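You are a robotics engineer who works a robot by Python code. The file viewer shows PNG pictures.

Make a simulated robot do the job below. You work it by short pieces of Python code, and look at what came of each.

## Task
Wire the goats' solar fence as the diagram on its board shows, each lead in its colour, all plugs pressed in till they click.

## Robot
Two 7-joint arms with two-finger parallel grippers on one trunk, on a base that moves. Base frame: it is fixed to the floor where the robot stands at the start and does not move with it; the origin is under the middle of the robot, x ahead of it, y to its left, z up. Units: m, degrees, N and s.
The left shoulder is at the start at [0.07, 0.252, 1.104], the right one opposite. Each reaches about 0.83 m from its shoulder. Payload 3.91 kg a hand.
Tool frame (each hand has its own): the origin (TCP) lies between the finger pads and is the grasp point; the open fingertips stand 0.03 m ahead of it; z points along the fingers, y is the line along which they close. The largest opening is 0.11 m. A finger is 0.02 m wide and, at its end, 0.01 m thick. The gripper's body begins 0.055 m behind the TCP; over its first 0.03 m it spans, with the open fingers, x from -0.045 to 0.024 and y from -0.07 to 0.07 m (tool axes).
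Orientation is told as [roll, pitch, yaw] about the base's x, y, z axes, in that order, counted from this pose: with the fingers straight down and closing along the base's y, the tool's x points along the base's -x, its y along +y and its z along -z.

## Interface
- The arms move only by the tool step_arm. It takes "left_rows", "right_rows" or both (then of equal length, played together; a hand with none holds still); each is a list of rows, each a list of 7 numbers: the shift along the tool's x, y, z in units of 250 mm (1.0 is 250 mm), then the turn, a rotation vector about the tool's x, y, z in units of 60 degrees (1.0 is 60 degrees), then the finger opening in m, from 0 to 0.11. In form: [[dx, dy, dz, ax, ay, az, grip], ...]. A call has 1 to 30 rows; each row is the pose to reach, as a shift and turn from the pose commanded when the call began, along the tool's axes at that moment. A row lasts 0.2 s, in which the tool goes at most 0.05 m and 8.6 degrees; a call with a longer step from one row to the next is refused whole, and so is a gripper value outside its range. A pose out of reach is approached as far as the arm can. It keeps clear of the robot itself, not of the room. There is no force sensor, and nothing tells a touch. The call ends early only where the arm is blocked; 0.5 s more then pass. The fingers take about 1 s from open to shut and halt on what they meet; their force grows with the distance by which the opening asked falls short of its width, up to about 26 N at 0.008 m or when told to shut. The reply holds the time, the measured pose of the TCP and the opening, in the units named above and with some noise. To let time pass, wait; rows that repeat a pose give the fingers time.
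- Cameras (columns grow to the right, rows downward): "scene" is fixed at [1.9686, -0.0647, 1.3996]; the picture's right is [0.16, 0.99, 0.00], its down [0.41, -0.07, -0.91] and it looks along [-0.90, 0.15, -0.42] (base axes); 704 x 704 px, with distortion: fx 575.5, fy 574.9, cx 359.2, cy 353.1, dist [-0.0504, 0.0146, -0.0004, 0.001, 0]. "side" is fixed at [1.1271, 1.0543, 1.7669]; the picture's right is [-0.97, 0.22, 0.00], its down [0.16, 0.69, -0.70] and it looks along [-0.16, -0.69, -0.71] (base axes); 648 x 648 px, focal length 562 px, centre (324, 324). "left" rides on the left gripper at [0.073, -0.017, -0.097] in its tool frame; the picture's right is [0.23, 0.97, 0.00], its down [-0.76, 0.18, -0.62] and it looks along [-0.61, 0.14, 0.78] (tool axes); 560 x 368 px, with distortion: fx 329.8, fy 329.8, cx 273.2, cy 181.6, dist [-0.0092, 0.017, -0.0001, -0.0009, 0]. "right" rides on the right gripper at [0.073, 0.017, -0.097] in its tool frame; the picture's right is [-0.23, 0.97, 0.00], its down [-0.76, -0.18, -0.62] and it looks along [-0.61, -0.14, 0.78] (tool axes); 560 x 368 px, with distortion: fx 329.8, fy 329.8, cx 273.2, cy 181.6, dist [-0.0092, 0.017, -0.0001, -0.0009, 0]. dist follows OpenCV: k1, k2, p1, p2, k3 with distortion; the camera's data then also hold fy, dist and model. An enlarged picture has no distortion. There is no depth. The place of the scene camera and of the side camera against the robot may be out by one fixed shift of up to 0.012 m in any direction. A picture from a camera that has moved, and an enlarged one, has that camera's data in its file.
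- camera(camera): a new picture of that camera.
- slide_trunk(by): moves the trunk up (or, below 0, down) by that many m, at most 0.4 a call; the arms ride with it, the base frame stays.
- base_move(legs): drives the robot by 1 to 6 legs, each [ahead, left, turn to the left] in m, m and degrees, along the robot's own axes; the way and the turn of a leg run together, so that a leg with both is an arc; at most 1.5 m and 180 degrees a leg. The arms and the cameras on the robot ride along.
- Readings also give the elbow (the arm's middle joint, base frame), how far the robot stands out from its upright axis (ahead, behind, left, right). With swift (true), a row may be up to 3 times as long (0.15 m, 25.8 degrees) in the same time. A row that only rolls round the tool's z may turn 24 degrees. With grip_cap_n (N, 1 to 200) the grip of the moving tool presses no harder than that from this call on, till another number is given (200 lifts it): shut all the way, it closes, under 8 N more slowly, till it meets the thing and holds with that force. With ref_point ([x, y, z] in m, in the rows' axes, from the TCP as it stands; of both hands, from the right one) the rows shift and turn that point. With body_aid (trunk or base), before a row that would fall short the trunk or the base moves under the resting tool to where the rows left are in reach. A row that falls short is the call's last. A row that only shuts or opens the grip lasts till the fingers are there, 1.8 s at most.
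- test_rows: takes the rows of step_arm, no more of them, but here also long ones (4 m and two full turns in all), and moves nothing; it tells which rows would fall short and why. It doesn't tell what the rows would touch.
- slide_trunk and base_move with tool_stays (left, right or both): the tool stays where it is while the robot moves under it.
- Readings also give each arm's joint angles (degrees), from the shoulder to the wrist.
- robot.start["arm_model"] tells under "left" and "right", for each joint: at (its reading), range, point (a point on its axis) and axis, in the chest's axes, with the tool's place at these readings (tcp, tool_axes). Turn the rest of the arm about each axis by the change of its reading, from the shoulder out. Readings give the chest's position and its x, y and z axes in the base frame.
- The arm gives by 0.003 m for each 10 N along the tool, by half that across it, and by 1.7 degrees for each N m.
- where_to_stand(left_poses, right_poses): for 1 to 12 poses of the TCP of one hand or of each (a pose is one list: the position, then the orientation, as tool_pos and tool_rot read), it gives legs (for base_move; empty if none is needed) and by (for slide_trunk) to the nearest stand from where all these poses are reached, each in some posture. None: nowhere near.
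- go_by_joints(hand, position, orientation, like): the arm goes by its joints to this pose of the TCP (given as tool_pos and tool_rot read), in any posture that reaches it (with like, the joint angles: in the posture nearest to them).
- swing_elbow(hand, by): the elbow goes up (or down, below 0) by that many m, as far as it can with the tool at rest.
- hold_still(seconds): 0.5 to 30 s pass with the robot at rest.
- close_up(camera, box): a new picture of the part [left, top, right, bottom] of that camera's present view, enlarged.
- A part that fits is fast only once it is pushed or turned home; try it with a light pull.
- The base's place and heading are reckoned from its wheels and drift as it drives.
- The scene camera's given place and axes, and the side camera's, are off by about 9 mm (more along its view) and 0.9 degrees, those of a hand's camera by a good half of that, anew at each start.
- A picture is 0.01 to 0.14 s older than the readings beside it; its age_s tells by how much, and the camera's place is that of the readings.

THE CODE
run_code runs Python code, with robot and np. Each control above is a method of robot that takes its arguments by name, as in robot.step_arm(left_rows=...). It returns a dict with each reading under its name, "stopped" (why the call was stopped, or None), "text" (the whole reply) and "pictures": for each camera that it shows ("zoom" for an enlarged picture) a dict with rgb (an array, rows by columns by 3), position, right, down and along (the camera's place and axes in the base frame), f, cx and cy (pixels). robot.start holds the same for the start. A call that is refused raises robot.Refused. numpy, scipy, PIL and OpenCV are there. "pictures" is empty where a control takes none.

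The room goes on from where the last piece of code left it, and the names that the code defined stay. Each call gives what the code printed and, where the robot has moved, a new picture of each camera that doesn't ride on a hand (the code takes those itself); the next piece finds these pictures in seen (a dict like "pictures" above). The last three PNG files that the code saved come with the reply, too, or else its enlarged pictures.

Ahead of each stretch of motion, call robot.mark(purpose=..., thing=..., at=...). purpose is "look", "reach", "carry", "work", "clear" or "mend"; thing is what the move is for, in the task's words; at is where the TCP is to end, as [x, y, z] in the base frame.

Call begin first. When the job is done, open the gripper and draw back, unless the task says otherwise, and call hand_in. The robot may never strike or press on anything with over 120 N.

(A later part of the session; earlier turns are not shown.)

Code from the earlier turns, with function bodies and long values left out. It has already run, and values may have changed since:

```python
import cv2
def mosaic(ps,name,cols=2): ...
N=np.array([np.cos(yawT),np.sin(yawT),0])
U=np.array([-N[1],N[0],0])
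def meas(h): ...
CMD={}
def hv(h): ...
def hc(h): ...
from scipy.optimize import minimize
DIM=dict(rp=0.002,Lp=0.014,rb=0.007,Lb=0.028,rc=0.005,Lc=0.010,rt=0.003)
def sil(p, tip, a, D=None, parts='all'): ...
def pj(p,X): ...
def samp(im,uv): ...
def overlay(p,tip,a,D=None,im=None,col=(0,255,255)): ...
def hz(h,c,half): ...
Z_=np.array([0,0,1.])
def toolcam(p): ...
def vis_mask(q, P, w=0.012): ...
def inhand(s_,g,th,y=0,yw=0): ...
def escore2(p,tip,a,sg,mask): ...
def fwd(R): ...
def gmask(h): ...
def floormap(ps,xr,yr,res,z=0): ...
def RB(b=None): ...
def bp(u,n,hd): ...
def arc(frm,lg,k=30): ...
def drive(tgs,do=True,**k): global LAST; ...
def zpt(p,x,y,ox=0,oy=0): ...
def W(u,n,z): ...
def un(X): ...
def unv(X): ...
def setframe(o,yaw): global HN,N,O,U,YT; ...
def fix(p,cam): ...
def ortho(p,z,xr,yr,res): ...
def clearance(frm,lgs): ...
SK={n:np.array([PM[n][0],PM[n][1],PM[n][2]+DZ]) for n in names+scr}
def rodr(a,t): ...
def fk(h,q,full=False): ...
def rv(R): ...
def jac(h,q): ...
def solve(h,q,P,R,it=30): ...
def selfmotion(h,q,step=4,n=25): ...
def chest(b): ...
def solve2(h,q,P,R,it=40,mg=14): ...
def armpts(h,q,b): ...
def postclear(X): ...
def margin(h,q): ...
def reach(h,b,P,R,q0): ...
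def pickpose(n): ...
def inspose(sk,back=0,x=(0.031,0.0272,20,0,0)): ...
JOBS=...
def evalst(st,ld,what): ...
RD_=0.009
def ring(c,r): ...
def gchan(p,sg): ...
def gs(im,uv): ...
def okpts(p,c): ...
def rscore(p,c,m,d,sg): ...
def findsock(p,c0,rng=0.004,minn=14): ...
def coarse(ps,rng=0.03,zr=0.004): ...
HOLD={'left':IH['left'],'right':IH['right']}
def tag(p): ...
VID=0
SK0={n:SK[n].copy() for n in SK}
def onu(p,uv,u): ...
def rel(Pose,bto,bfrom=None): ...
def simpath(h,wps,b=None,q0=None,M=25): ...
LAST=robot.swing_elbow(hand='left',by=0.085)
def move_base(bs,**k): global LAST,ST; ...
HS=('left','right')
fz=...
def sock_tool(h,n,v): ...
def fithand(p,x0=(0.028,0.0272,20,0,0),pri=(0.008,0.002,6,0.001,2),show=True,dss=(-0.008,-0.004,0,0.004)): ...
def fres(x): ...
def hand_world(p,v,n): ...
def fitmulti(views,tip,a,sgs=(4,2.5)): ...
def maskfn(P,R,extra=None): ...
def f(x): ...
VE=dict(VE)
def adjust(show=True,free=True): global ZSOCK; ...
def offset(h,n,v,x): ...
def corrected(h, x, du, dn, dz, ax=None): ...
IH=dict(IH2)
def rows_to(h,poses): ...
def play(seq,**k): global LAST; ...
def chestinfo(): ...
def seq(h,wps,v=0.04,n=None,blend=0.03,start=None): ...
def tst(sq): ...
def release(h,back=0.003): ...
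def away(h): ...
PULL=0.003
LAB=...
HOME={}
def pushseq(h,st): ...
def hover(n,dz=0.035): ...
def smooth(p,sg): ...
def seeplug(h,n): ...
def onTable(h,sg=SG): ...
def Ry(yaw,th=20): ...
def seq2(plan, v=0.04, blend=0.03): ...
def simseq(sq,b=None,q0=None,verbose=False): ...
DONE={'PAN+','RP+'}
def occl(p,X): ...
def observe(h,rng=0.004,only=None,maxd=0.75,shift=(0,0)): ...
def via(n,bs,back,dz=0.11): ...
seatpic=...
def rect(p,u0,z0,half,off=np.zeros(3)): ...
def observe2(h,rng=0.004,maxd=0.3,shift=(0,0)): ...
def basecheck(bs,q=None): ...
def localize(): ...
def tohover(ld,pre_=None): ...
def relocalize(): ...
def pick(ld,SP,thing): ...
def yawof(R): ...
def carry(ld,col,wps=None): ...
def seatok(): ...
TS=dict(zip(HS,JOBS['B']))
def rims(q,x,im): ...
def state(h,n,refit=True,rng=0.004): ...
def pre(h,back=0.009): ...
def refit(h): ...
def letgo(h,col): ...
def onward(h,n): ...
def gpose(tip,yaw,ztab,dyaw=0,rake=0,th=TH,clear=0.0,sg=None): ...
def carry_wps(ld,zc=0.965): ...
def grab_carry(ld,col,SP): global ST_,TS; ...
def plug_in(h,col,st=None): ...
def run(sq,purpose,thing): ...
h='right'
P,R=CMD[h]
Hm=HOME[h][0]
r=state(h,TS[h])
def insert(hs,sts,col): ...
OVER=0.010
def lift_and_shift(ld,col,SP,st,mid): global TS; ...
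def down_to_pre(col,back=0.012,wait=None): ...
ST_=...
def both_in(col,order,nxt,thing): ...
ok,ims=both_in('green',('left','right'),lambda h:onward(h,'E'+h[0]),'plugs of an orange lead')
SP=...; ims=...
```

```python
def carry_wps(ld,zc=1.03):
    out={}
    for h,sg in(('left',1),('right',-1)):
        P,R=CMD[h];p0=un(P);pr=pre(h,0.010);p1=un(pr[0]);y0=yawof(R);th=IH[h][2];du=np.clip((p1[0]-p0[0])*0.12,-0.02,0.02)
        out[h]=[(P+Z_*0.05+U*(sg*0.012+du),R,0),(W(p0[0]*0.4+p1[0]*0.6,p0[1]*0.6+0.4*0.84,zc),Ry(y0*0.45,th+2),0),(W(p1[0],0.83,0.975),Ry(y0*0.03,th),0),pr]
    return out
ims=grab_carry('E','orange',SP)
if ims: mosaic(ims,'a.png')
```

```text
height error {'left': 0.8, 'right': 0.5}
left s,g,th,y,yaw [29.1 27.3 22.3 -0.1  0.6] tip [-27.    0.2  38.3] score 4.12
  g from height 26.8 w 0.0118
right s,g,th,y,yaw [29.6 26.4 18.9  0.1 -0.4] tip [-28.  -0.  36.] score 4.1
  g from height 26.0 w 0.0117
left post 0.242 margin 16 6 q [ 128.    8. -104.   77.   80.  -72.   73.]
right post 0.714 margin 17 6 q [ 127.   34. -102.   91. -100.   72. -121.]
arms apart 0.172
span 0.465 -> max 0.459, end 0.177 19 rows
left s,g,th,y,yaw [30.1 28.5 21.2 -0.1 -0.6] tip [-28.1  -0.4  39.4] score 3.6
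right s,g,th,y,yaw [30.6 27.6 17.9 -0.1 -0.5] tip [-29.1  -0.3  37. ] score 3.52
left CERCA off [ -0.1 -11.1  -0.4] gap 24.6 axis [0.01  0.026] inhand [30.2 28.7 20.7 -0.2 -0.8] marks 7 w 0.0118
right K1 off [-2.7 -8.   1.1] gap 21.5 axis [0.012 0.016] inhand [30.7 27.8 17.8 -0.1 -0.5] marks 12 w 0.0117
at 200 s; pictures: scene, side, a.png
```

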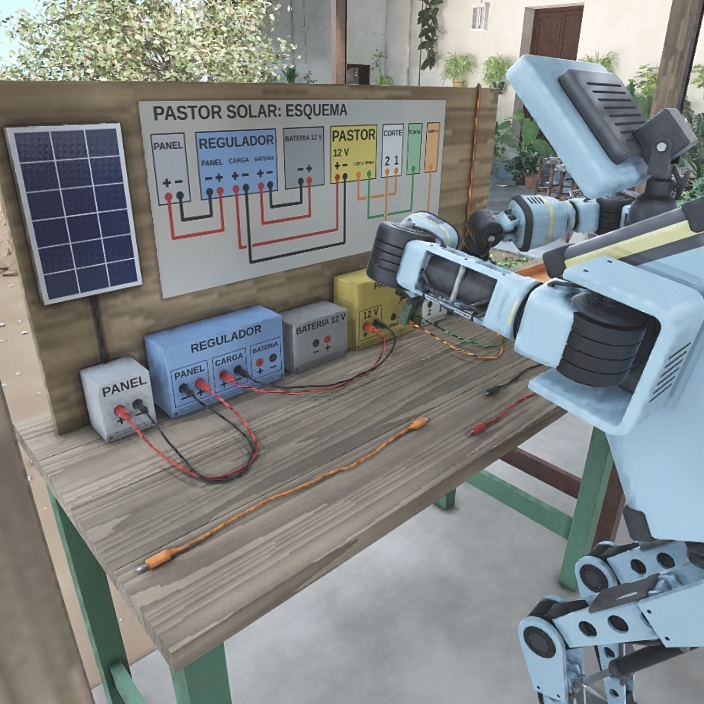

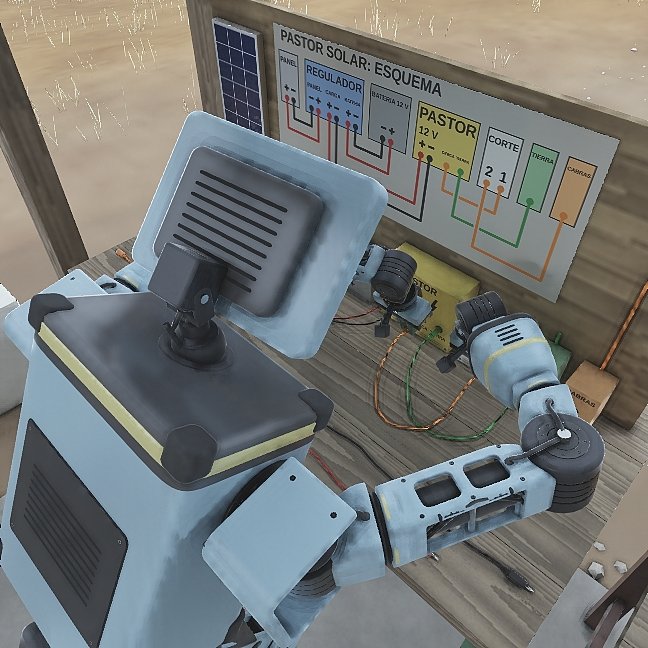

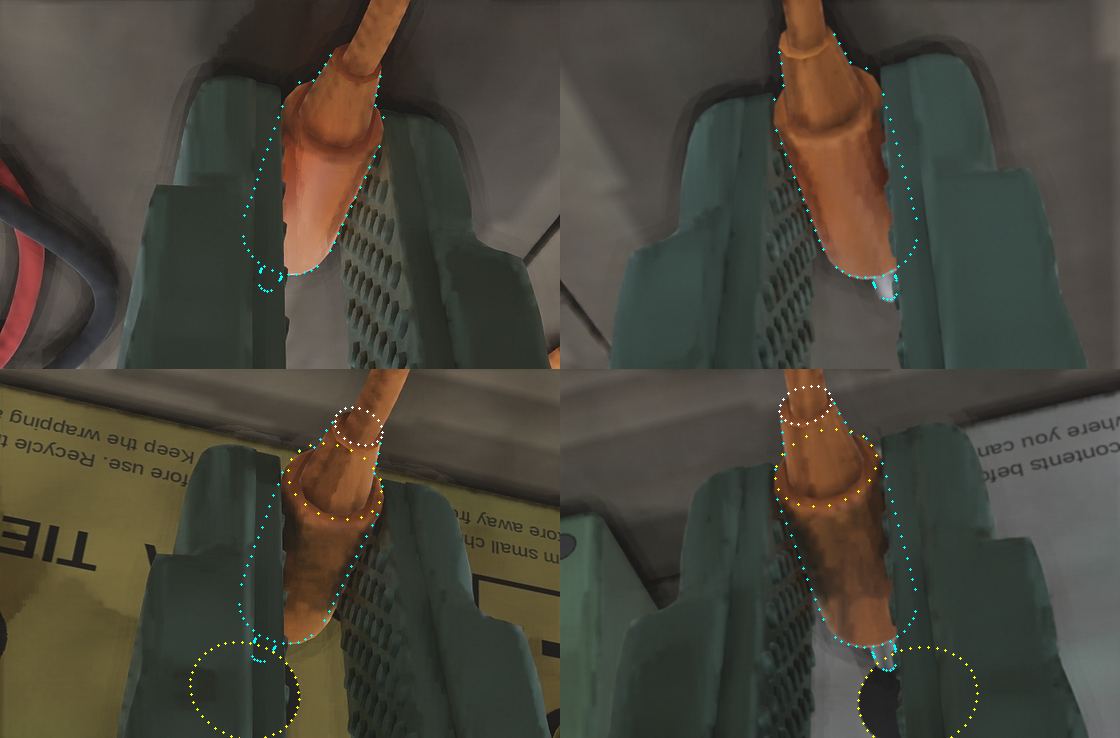

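```python
IH['left']=np.array([0.0295,0.0277,22.2,-0.0001,0]);IH['right']=np.array([0.0298,0.0269,19.2,-0.0001,0]);HOLD.update(IH)
def refit(h):
    p=tag(hz(h,(280,135),80));x0=IH[h].copy();x0[3]=-0.0001;x0[4]=0;q=toolcam(p);S=lambda x:escore2(q,*inhand(*x),1.5,vis_mask(q,sil(q,*inhand(*x))[0]))
    x,im=fithand(p,x0,(0.003,0.0004,0.5,0.00012,0.3),dss=(-0.001,0.001))
    x2,im2=fithand(p,(x0[0],0.031,x0[2]-14,-0.0001,0),(0.006,0.004,12,0.00015,0.5),dss=(0,),show=False)
    slip=S(x2)>S(x)+0.4 and abs(x2[2]-x0[2])>6
    if slip: print('SLIPPED',x2,S(x2),S(x));x=x2
    IH[h]=x;HOLD[h]=x;return not slip
def state(h,n,refit=True,rng=0.004):
    f_,full=observe2(h,rng);v=VID
    if len(f_)<2: print('too few landmarks',f_);return None
    adjust(False,False);p=tag(hz(h,(278,140),80))
    x,im=fithand(p,IH[h],(0.003,0.0002,0.4,0.00012,0.3),dss=(0,),show=False)
    Xs,P,R=sock_tool(h,n,v);q=toolcam(p);im=rims(q,x,im)
    for u in pj(q,(ring(P+R@Xs,RD_)-P)@R):cv2.circle(im,(int(round(u[0])),int(round(u[1]))),1,(255,255,0),-1)
    o_,a_=offset(h,n,v,x);print(h,n,'off',(o_*1e3).round(1),'gap %.1f'%((DIM['Lp']-o_[1])*1e3),'axis',a_[[0,2]].round(3),'inhand',(x*[1e3,1e3,1,1e3,1]).round(1),'marks',len(f_),'w',LAST[h+'_grip_width'])
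    return dict(off=o_,ax=a_,x=x,im=im,v=v,gap=DIM['Lp']-o_[1],f=f_)
ST_={}
S4=(-0.46,1.52,0)
def onvia(h,n,st,back=0.0):
    v=via(n,bp(st[0],st[1],180+st[2]),back,0.10);sg=1 if h=='left' else -1;p0=un(CMD[h][0]);p1=un(v[0]);print('via',p1)
    return away(h)+[(W(p0[0]*0.45+p1[0]*0.55,max(0.84,0.82*0.45+0.55*p1[1]),0.985),Ry(sg*48),v[2]),v]
ok,ims=both_in('orange',('left','right'),lambda h:onvia(h,'F'+h[0],S4),'plugs of the other orange lead')
if ok:
    bs=bp(S4[0],S4[1],180);basecheck(bs)
    for h in HS: print(h,simpath(h,[hover('F'+h[0],0.0)],bs))
mosaic(ims,'a.png')
```

```text
left CERCA off [  0.1 -12.1  -0.4] gap 25.6 axis [-0.     0.003] inhand [29.5 27.9 22.  -0.3 -0.2] marks 7 w 0.0118
left CERCA off [ 0.2 13.7  0.3] gap -0.2 axis [-0.001 -0.012] inhand [29.5 27.6 21.8  0.   0.2] marks 5 w 0.0118
left CERCA off [ 0.2 13.8  0.2] gap -0.3 axis [0.    0.011] inhand [29.4 27.6 21.7 -0.   0.3] marks 7 w 0.0118
left ok
via [-0.6773  0.9256  0.9716]
left post 0.253 margin 15 6 q [ 144.   69. -112.  105.   82. -100.  123.]
right K1 off [-2.1 -8.5  0.5] gap 22.0 axis [ 0.009 -0.002] inhand [30.2 27.  18.8  0.  -0.3] marks 12 w 0.0117
right K1 off [ 0.1 12.7  0.3] gap 0.8 axis [ 0.008 -0.029] inhand [30.  26.9 19.1 -0.  -0.3] marks 11 w 0.0115
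right K1 off [ 0.1 12.7  0.1] gap 0.8 axis [0.005 0.001] inhand [30.  27.  19.1 -0.  -0.4] marks 10 w 0.0117
right ok
via [-0.2039  0.9265  0.9716]
right post 0.757 margin 14 6 q [ 135.    1. -101.   83.  -77.  101.  -12.]
('left', 'post', 0.062, 'min n arm', 0.929, 'tcp n', 0.93, 'end', array([-0.936,  1.05 ,  0.967]))
('right', 'post', 0.486, 'min n arm', 0.932, 'tcp n', 0.933, 'end', array([-0.459,  1.051,  0.966]))
base n
1.402
left (array([ 135.5215,   67.9429, -119.1796,  104.4042,   76.0546,  -86.6781,  127.8536]), 0.059, (16, 6))
right (array([ 127.383 ,   -0.8899, -109.0765,   82.6992,  -82.7529,   91.8929,   -9.6594]), 0.485, (16, 6))
at 215 s; pictures: scene, side, a.png
```

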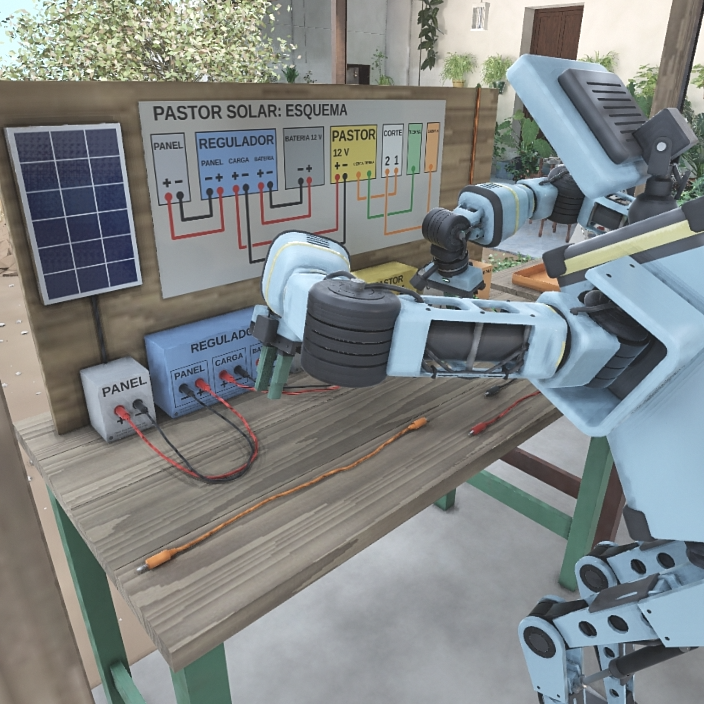

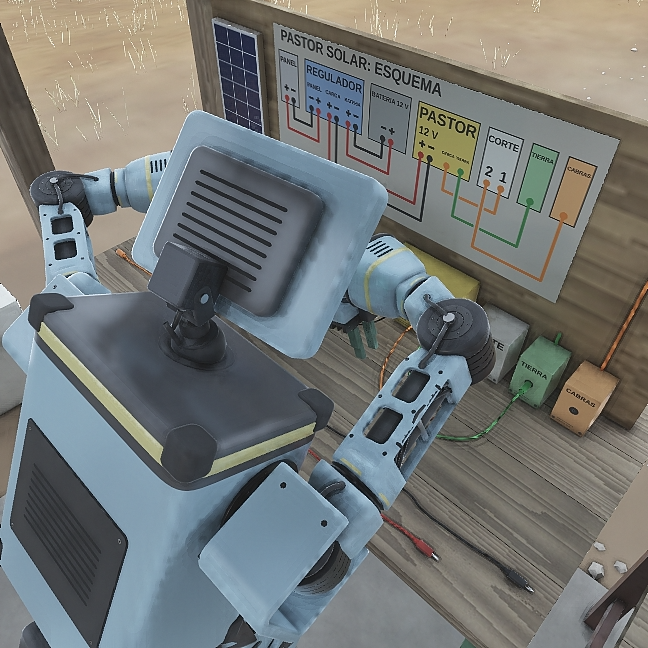

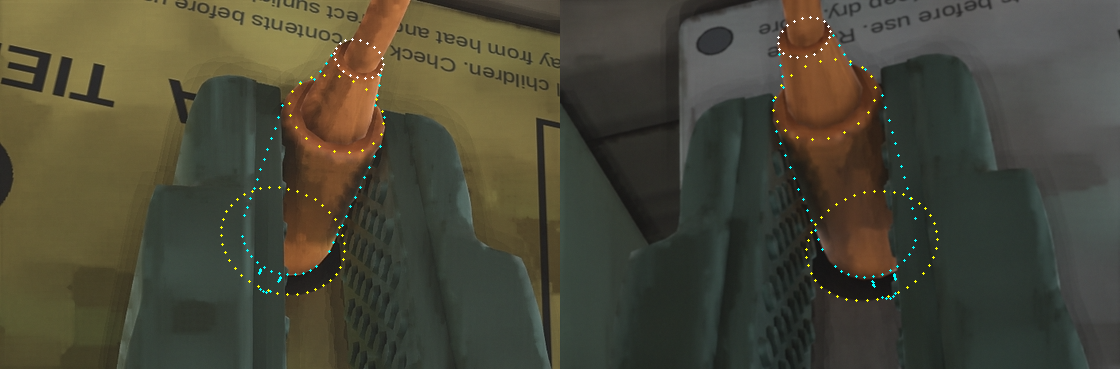

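```python
robot.mark(purpose='reach',thing='plugs of the other orange lead',at=[float(c) for c in hover('Fl')[0]])
move_base(bp(-0.45,1.52,180));localize()
def tohover(ld):
    plan={h:[hover(ld+h[0])] for h in HS};sq=seq2(plan,0.035,0.0)
    if not run(sq,'reach','plugs of the next lead'): return None
    return {h:seeplug(h,ld+h[0]) for h in HS}
def seatgap(n,cam,half=18):
    p=fz(cam,W(*SK0[n])+N*0.022,half);best=(-1,0)
    def f(x):
        a=-N+(x[1]*U+x[2]*Z_)*0.01;a/=np.linalg.norm(a);tip=W(*SK0[n])+N*x[0]*1e-3+a*DIM['Lp']
        P_,Q_,T_=sil(p,tip,a);m=np.isin(T_,['body','front','back','cone']);u=pj(p,P_[m]);nn=pj(p,Q_[m])-u;nn/=np.linalg.norm(nn,axis=1)[:,None];im=smooth(p,2.0)
        wgt=np.where(np.isin(T_[m],['front','back']),2,1)
        return -np.average(np.sqrt(np.linalg.norm(samp(im,u+nn*2.4)-samp(im,u-nn*2.4),axis=1)+1),weights=wgt)+0.01*(x[1]**2+x[2]**2)
    o=min((minimize(f,[g,0,0],method='Nelder-Mead',options=dict(initial_simplex=np.array([[g,0,0],[g+0.6,0,0],[g,1,0],[g,0,1]]))) for g in(0,1.5,3.5)),key=lambda o:o.fun)
    im=overlay(p,W(*SK0[n])-N*DIM['Lp'],-N);c=im.shape[0]//2;im=im[c-200:c+200,c-220:c+220].copy();cv2.putText(im,'%s %.1f'%(n,o.x[0]),(5,25),0,0.8,(255,255,0),2);return o.x[0],im
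SP=tohover('F');ims=[]
if SP: ims=[SP[h]['im'] for h in HS]
mosaic(ims,'a.png');mosaic([seatgap(n,'side',22)[1] for n in('PT','K1','T')],'b.png',3)
```

```text
base [-0.4469  1.5181] 0.4 None chest axes: [[-0.6958, -0.5254, -0.4897], [0.6024, -0.7982, 0.0005], [-0.3911, -0.2946, 0.8719]]
left 0 marks 
right 0 marks 
base [-0.447  1.518] 0.4
left post 0.068 margin 20 6 q [ 139.   69. -118.  104.   78.  -91.  124.]
right post 0.485 margin 18 6 q [ 130.   -2. -107.   82.  -80.   95.  -10.]
arms apart 0.34
left Fl vs map [-3.7  1.8  0. ] yaw -0.5 free z -0.6 score 4.04 4.05
right Fr vs map [-1.2  2.2  0. ] yaw -1.0 free z 0.5 score 4.09 4.10
at 219 s; pictures: scene, side, a.png, b.png
```

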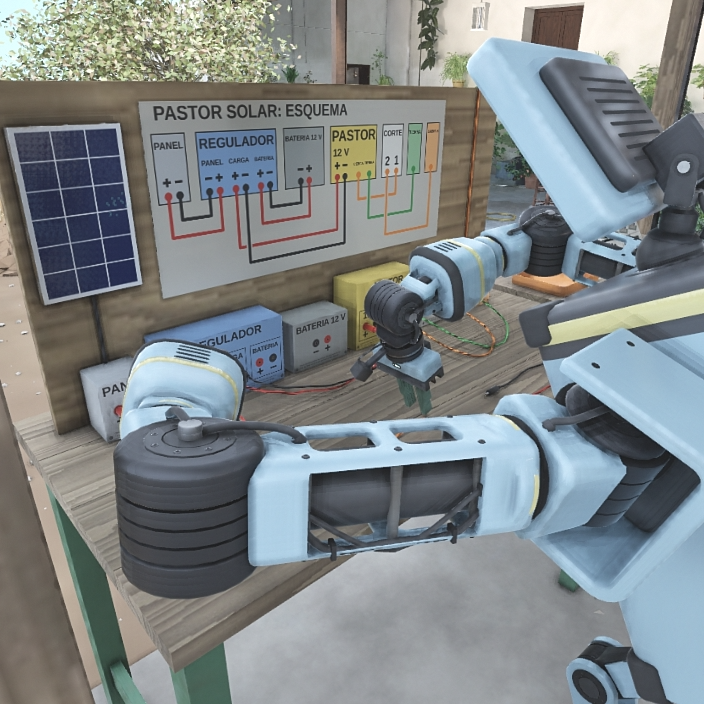

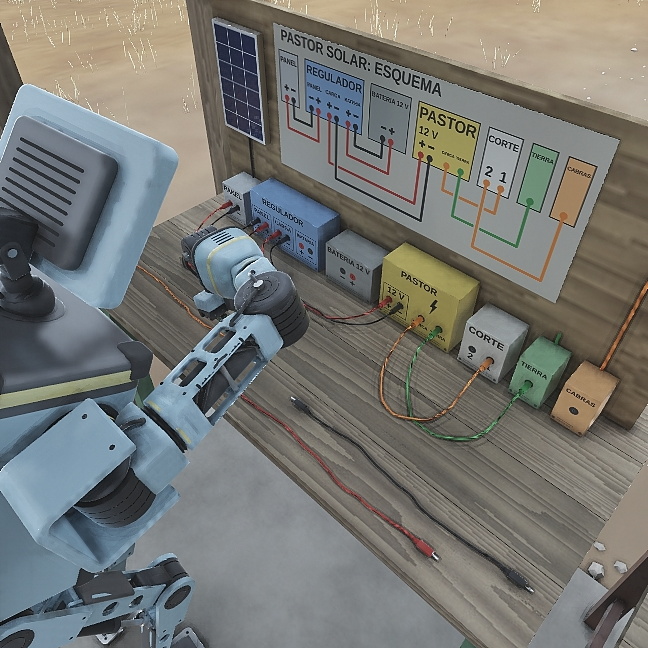

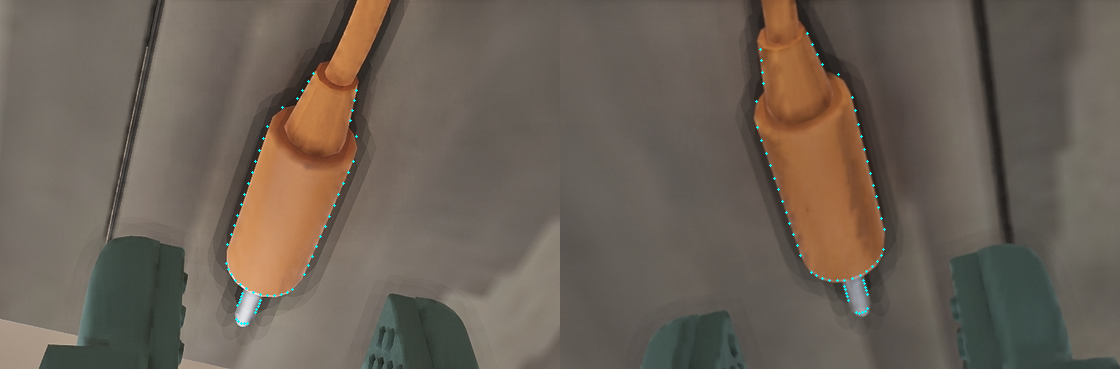

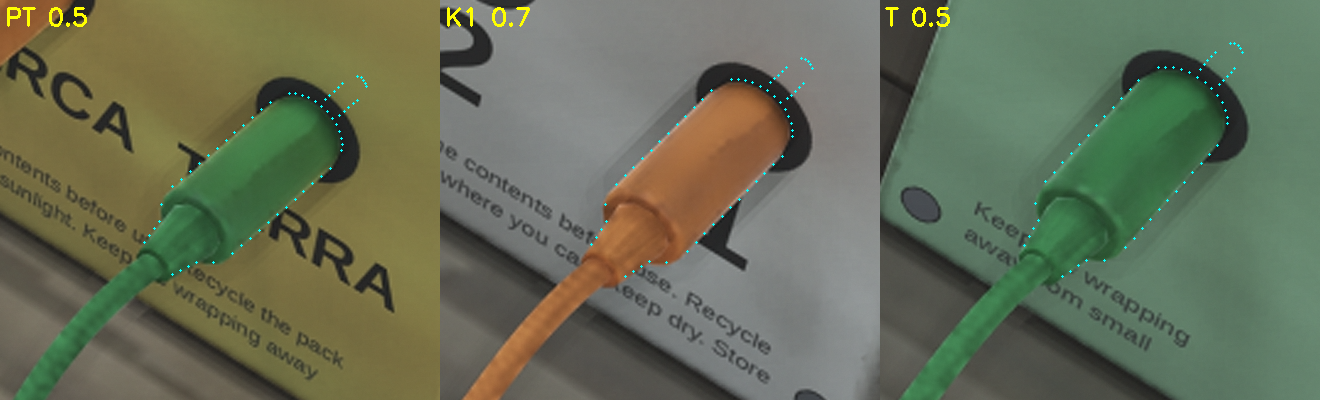

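```python
ims,ok=lift_and_shift('F','orange',SP,(-0.03,1.44,0),{'left':(-0.56,0.975,1.05,18),'right':(-0.265,0.975,1.05,-18)})
if ok:
    ST_=down_to_pre('orange');ims+=[ST_[h]['im'] for h in HS if ST_ and ST_[h]]
mosaic(ims,'a.png')
```

```text
height error {'left': 0.4, 'right': -0.8}
left s,g,th,y,yaw [28.4 27.8 19.6 -0.2  0.1] tip [-26.8  -0.2  37.4] score 4.39
  g from height 27.4 w 0.0113
right s,g,th,y,yaw [27.4 26.7 20.1  0.1 -0.1] tip [-25.7   0.   36.1] score 3.76
  g from height 26.1 w 0.0113
left post 0.067 margin 21 6 q [144.  26. -99. 100.  89. -88.  91.]
right post 0.478 margin 18 6 q [ 145.   38. -101.  106.  -93.   87.  -94.]
arms apart 0.249
('left', 'post', 0.189, 'min n arm', 0.966, 'tcp n', 0.896, 'end', array([-0.139,  0.896,  1.05 ]))
('right', 'post', 0.723, 'min n arm', 0.969, 'tcp n', 0.898, 'end', array([0.156, 0.898, 1.05 ]))
base n
1.44
base [-0.0365  1.4358] 0.5 None chest axes: [[-0.6904, -0.531, -0.4913], [0.6097, -0.7926, -0.0001], [-0.3893, -0.2996, 0.871]]
left 29 marks [-4.7  0.7]
right 18 marks [-4.75  0.  ]
 rms 9.31 max 60.4 view err [0.3 0.  0.8 0.8 0.3 0.6]
base [-0.035  1.437] 0.3
left post 0.612 margin 25 4 q [ 127.    8. -103.   67.   84.  -72.   61.]
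right post 1.148 margin 26 1 q [ 128.   32. -105.   82.  -97.   68. -127.]
arms apart 0.227
left s,g,th,y,yaw [28.8 28.1 19.6 -0.2 -0. ] tip [-27.1  -0.2  37.8] score 3.98
right s,g,th,y,yaw [27.7 26.9 19.7 -0.  -0. ] tip [-26.1  -0.   36.3] score 3.67
marks 10
left K2 off [  0.6 -13.4   1.1] gap 26.9 axis [ 0.002 -0.   ] inhand [28.8 28.2 19.6 -0.2 -0.1] marks 9 w 0.0113
right CAB off [  0.7 -10.7  -1.2] gap 24.2 axis [0.004 0.006] inhand [27.7 27.  19.5 -0.  -0. ] marks 2 w 0.0113
at 233 s; pictures: scene, side, a.png
```

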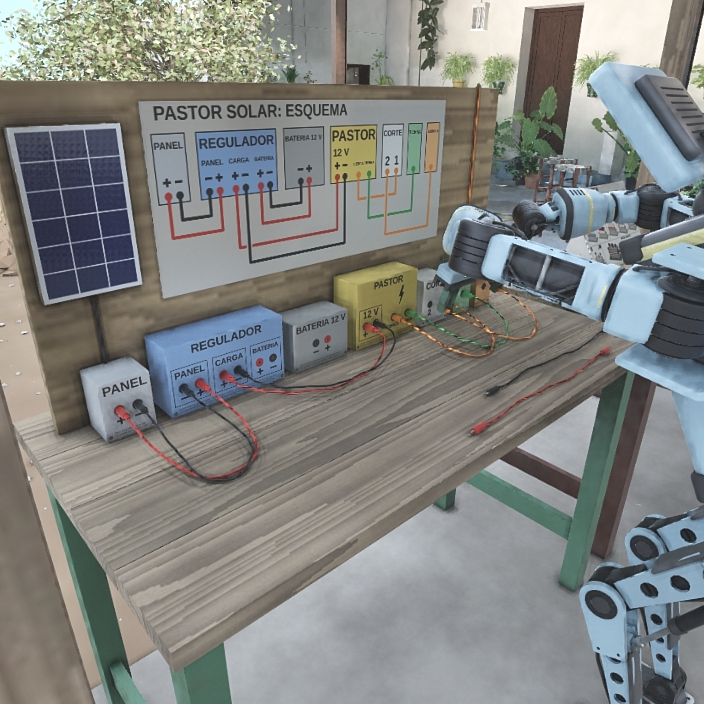

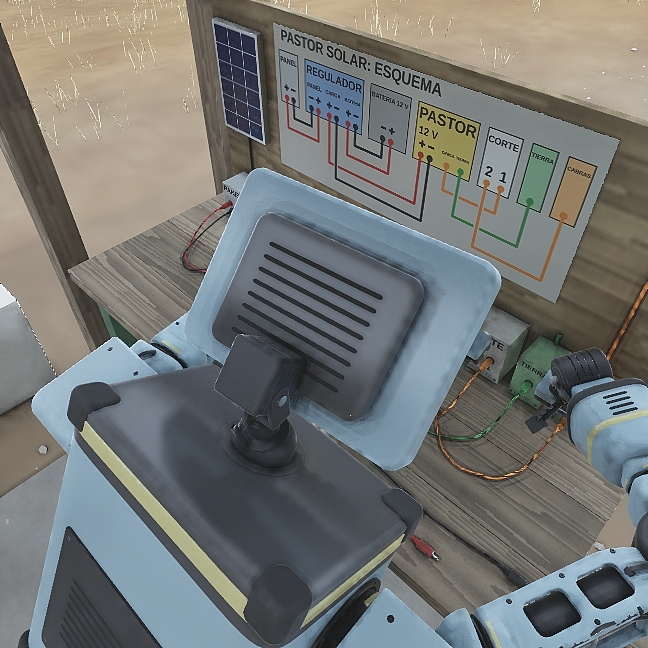

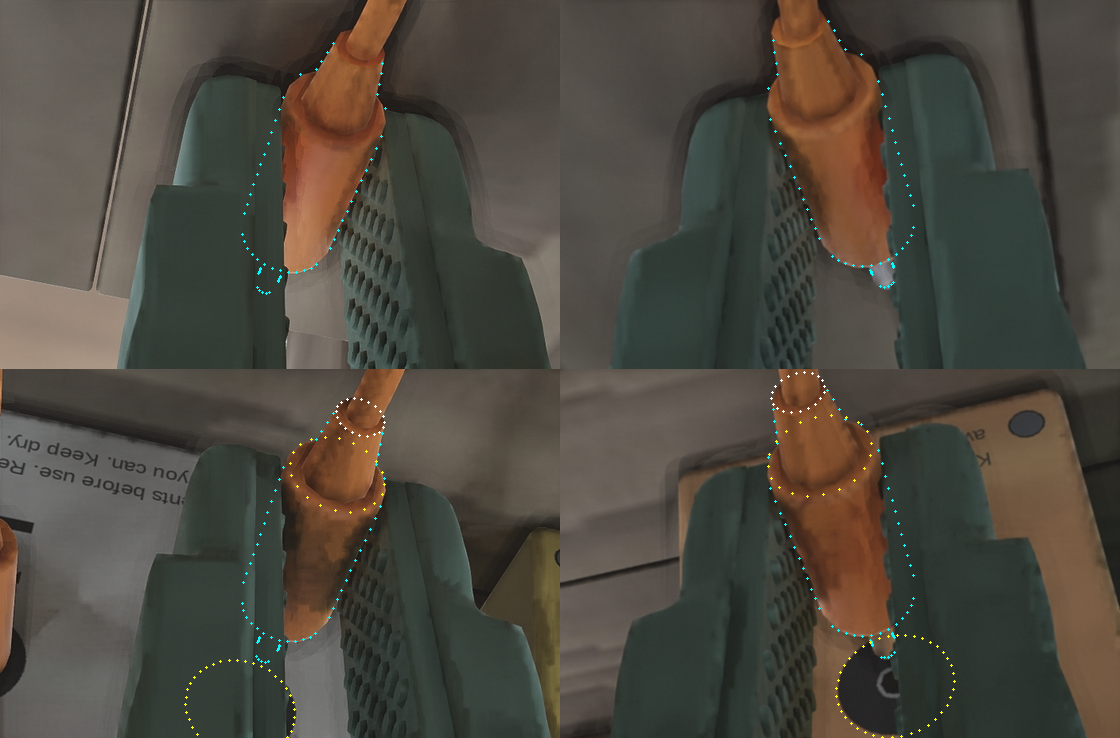

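```python
print(ST_['right']['f'],{k:SK[k] for k in ST_['right']['f']},(VE[ST_['right']['v']]*1e3).round(1));adjust(True,False)
for h in HS: simseq({h:seq(h,onward(h,'G'+h[0])+[hover('G'+h[0],0.0)],0.04)})
Xs,P,R=sock_tool('right','CAB',ST_['right']['v']);tip,a=inhand(*ST_['right']['x']);d=W(*SK0['CAB'])-(P+R@Xs)
mosaic([overlay(fz(c,W(*SK['CAB'])+N*0.035,16),P+R@tip+d,R@a)[:648,:648] for c in('scene','side')],'a.png')
```

```text
{'f222': [0.3, 0.3], 'f237': [0.2, 0.1]} {'f222': array([0.0942, 0.7353, 0.8489]), 'f237': array([0.1332, 0.7353, 0.8489])} [-0.2  0.1  0.  -0.1  0.  -0.3]
 rms 0.14 max 0.4 view err [0.2 0.1 0.6 0.1 0.4 0.3]
left post 0.554 margin -9 7 q [ 138.   33. -121.  128.   91.  -84.  181.]
right post 1.164 margin 18 4 q [ 132.   50. -115.  132.  -97.   93.   -9.]
at 233 s; pictures: a.png
```

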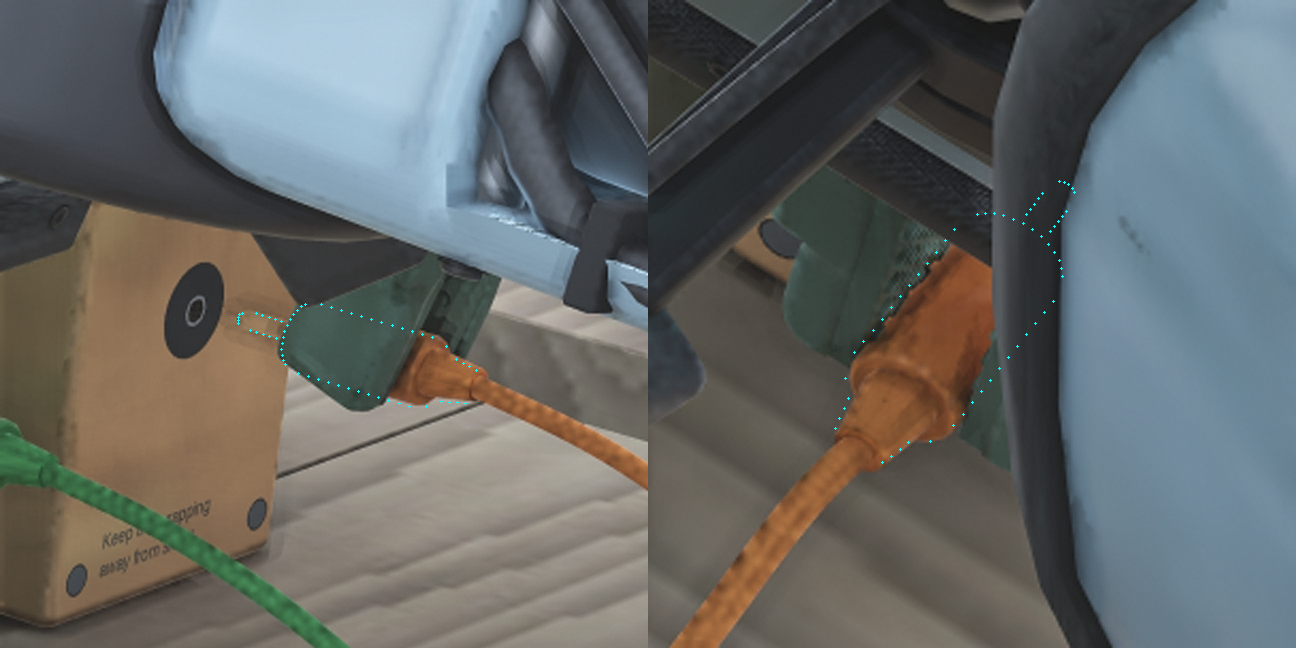

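```python
import inspect
from PIL import Image
for c in ['scene','side']:
    r=robot.camera(camera=c);Image.fromarray(r['pictures'][c]['rgb']).resize((1100,1100),Image.LANCZOS).save('/tmp/%s_now.png'%c)
print(chestinfo() if 'chestinfo' in globals() else '')
```

```text
chest [ 3.  -3.1  1.7] base [-0.0359  1.4363  0.    ] give {'left': [-0.7, 2.7, -1.3], 'right': [-0.5, -0.8, 1.4]}
None
at 233 s; pictures: scene_now.png, side_now.png
```

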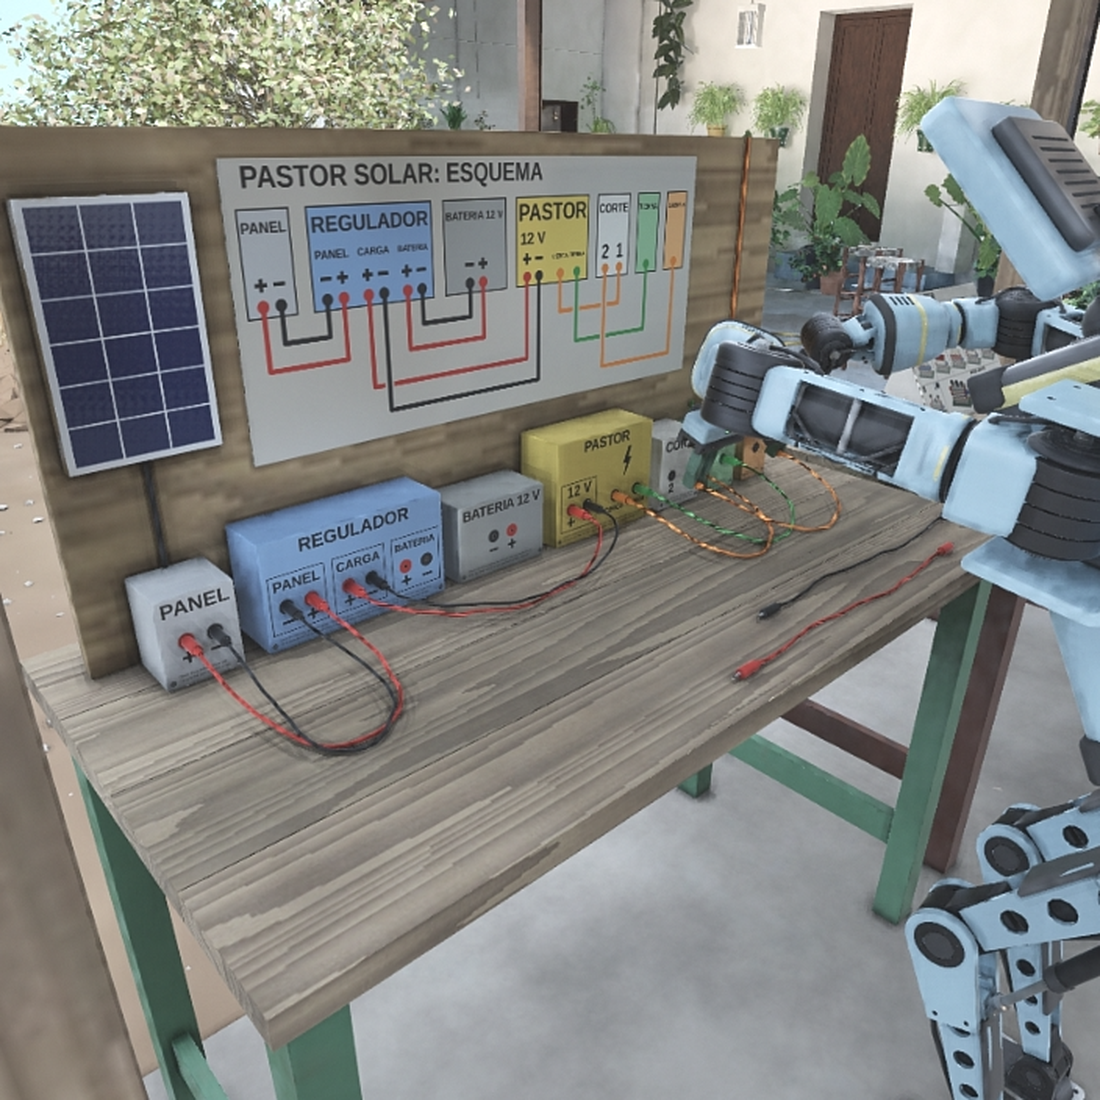

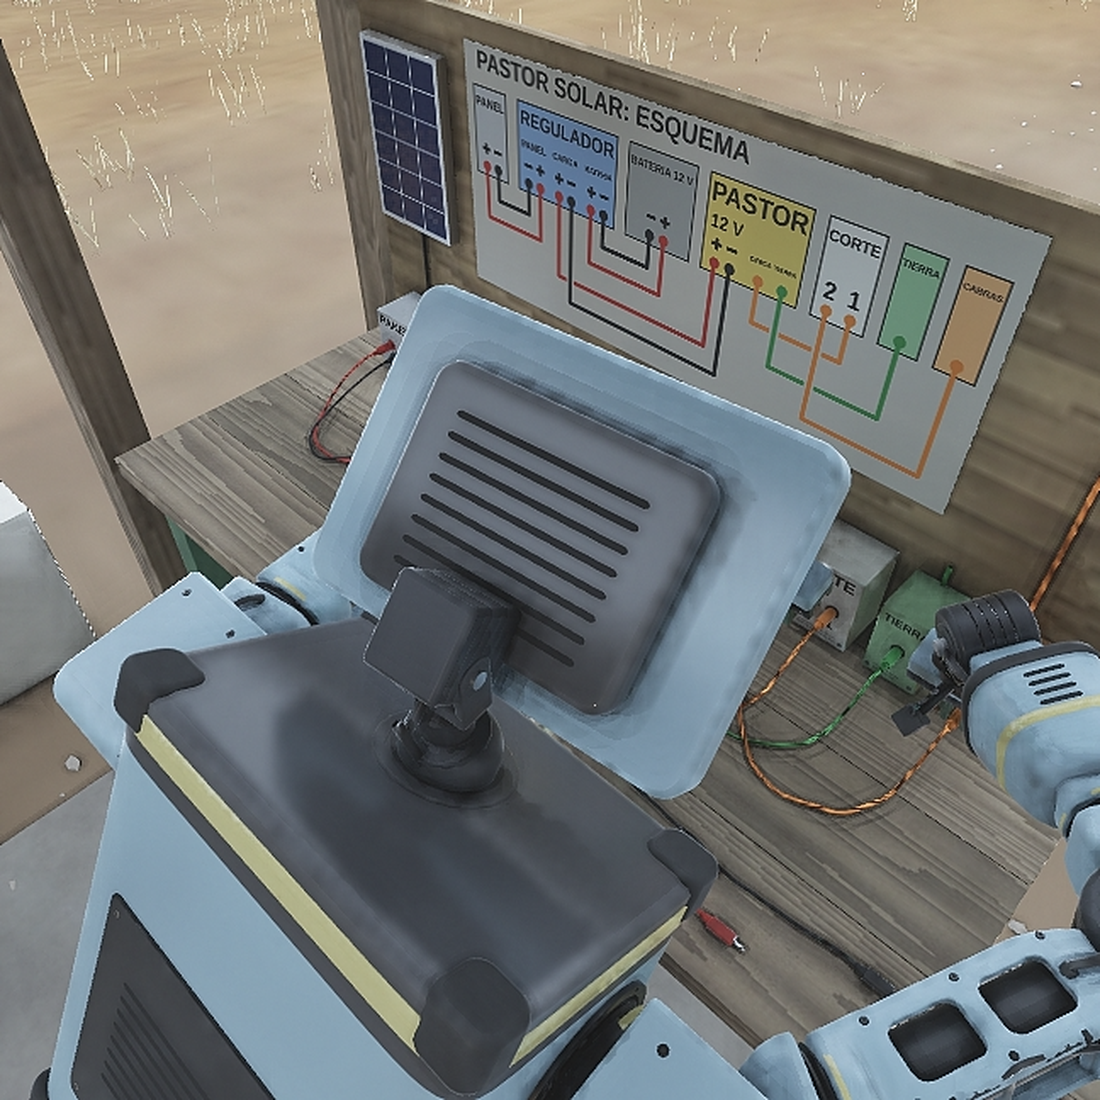

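```python
ims=[]
ok,i2=plug_in('right','orange',ST_['right']);ims+=i2
if ok:
    ok,i2=plug_in('left','orange');ims+=i2
print(ok,DONE)
if ims: Image.fromarray(np.concatenate([cv2.resize(i,(600,600)) for i in ims],1)).save('/tmp/ins.png')
```

```text
right CAB off [ 0.4 13.4  0.9] gap 0.1 axis [-0.002 -0.024] inhand [27.6 27.  19.7  0.   0.1] marks 2 w 0.0115
right CAB off [ 0.5 13.6  1. ] gap -0.1 axis [-0.002  0.008] inhand [27.5 26.9 19.7  0.   0. ] marks 2 w 0.0115
right FAILED
False {'T', 'RP+', 'PT', 'CERCA', 'P+', 'C+', 'PAN+', 'P-', 'K1', 'C-', 'RP-', 'PAN-'}
at 235 s; pictures: scene, side, ins.png
```

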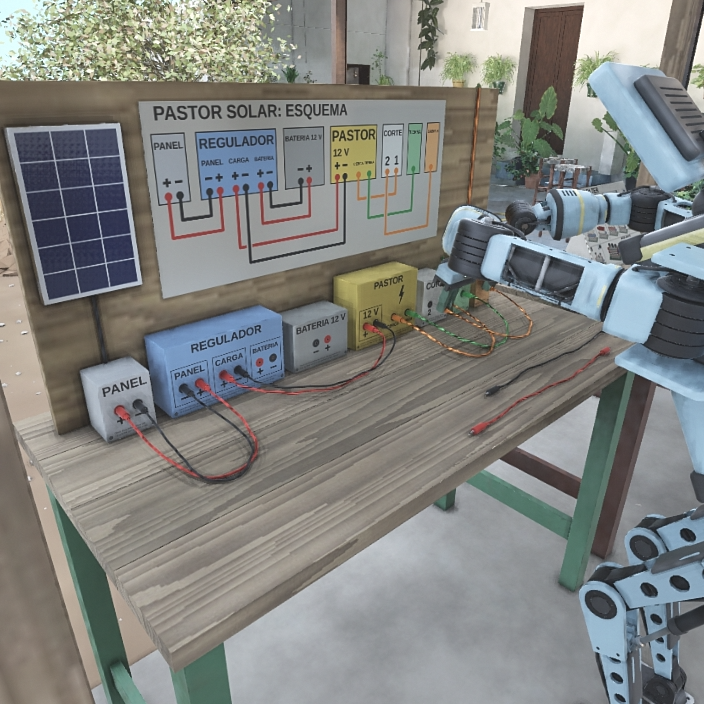

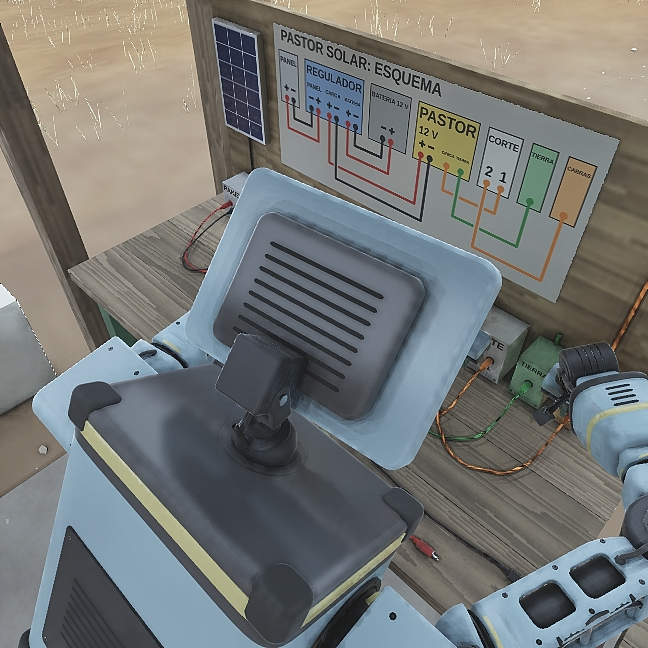

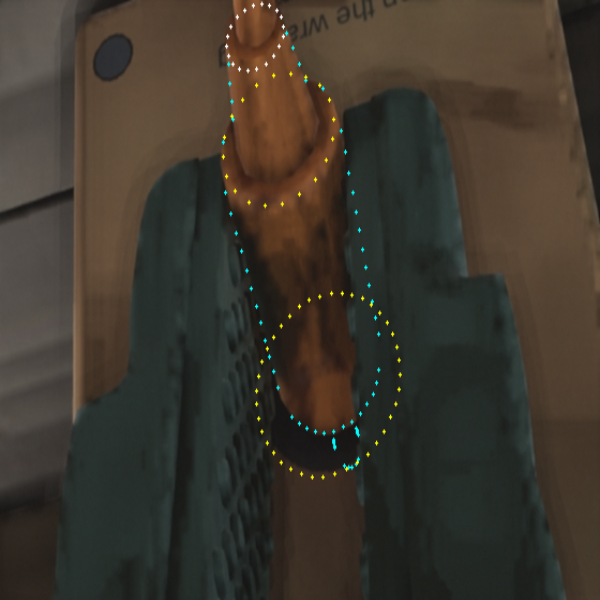

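```python
chestinfo()
print('cmd',un(CMD['right'][0]),'meas',un(meas('right')[0]),'home',un(HOME['right'][0]),PULL,OVER)
ims=[]
for n in ['CAB','T','K1']:
    g,im=seatgap(n,'scene',22);print(n,g);ims.append(im)
Image.fromarray(np.concatenate(ims,1)).save('/tmp/sg.png')
p=fz('scene',W(*SK0['CAB'])+N*0.02,25);Image.fromarray(p['rgb']).save('/tmp/cab.png')
Image.fromarray(cv2.resize(hc('right')['rgb'],None,fx=2,fy=2)).save('/tmp/rh.png')
```

```text
chest [ 3.1 -2.1  1.1] base [-0.0355  1.436   0.    ] give {'left': [-1.8, 1.5, -1.9], 'right': [-2.2, -4.2, 0.5]}
cmd [0.1615 0.7624 0.9188] meas [0.1593 0.7582 0.9193] home [0.1615 0.7594 0.9188] 0.003 0.01
CAB -1.8267475140967575
T 0.5361810859550823
K1 2.2034285358330807
at 235 s; pictures: sg.png, cab.png, rh.png
```

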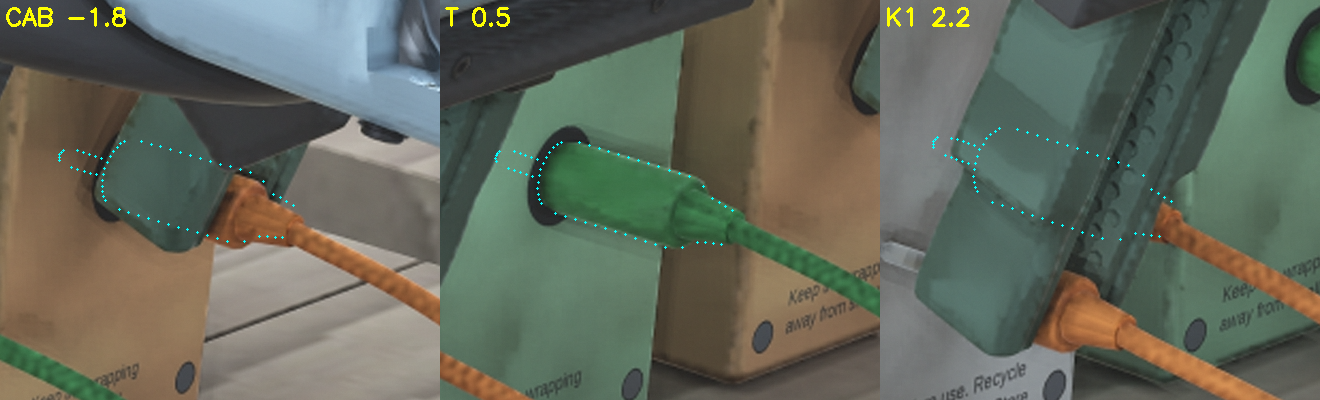

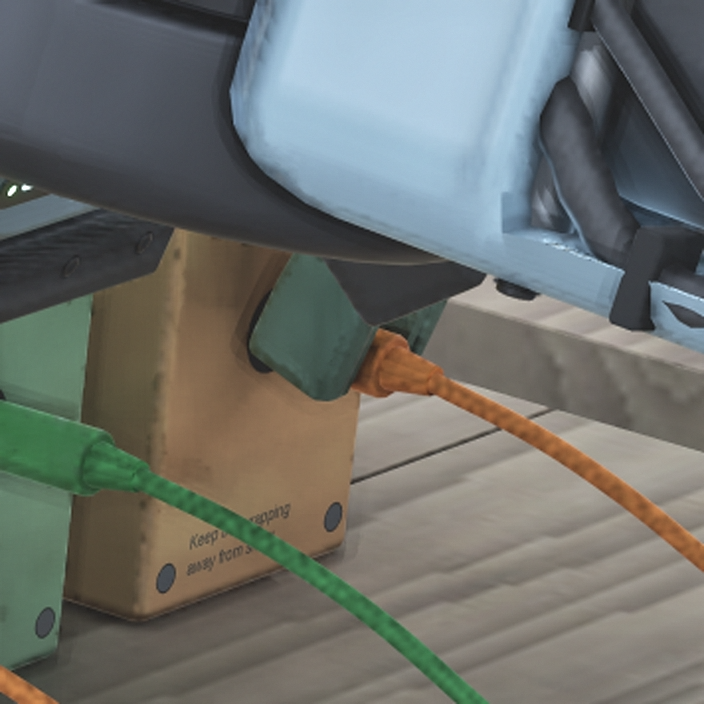

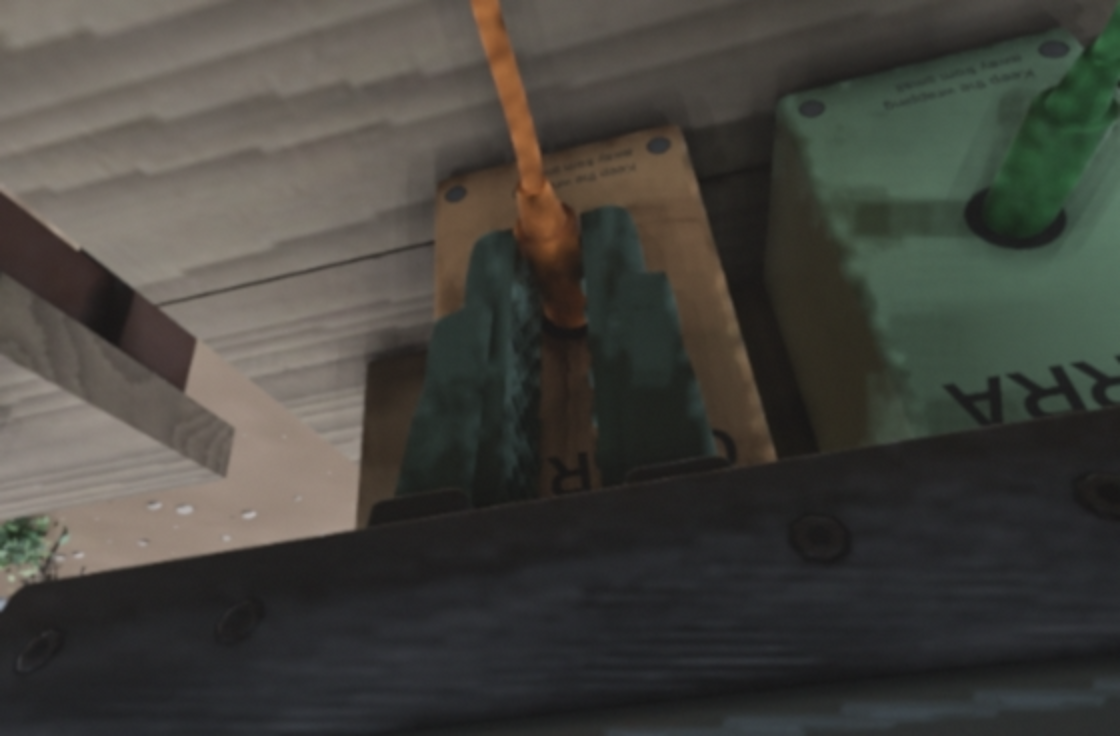

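```python
letgo('right','orange')
ok,ims=plug_in('left','orange')
print(ok,DONE);chestinfo()
if ims: Image.fromarray(np.concatenate([cv2.resize(i,(600,600)) for i in ims],1)).save('/tmp/ins.png')
```

```text
left K2 off [  0.6 -13.5   1.1] gap 27.0 axis [0.002 0.001] inhand [28.8 28.2 19.6 -0.2 -0.1] marks 6 w 0.0113
left K2 off [-0.1 13.1  0.3] gap 0.4 axis [-0.001 -0.025] inhand [27.3 28.2 19.3 -0.2  0.1] marks 6 w 0.0114
left K2 off [-0.1 13.1 -0.1] gap 0.4 axis [0.    0.004] inhand [27.2 28.2 19.7 -0.2 -0. ] marks 5 w 0.0112
left ok
True {'T', 'RP+', 'PT', 'CERCA', 'P+', 'C+', 'CAB', 'K2', 'PAN+', 'P-', 'K1', 'C-', 'RP-', 'PAN-'}
chest [ 2.4 -2.2  1.3] base [-0.0355  1.4365  0.    ] give {'left': [1.2, -0.6, 1.3], 'right': [-2.2, -1.2, 0.6]}
at 240 s; pictures: scene, side, ins.png
```

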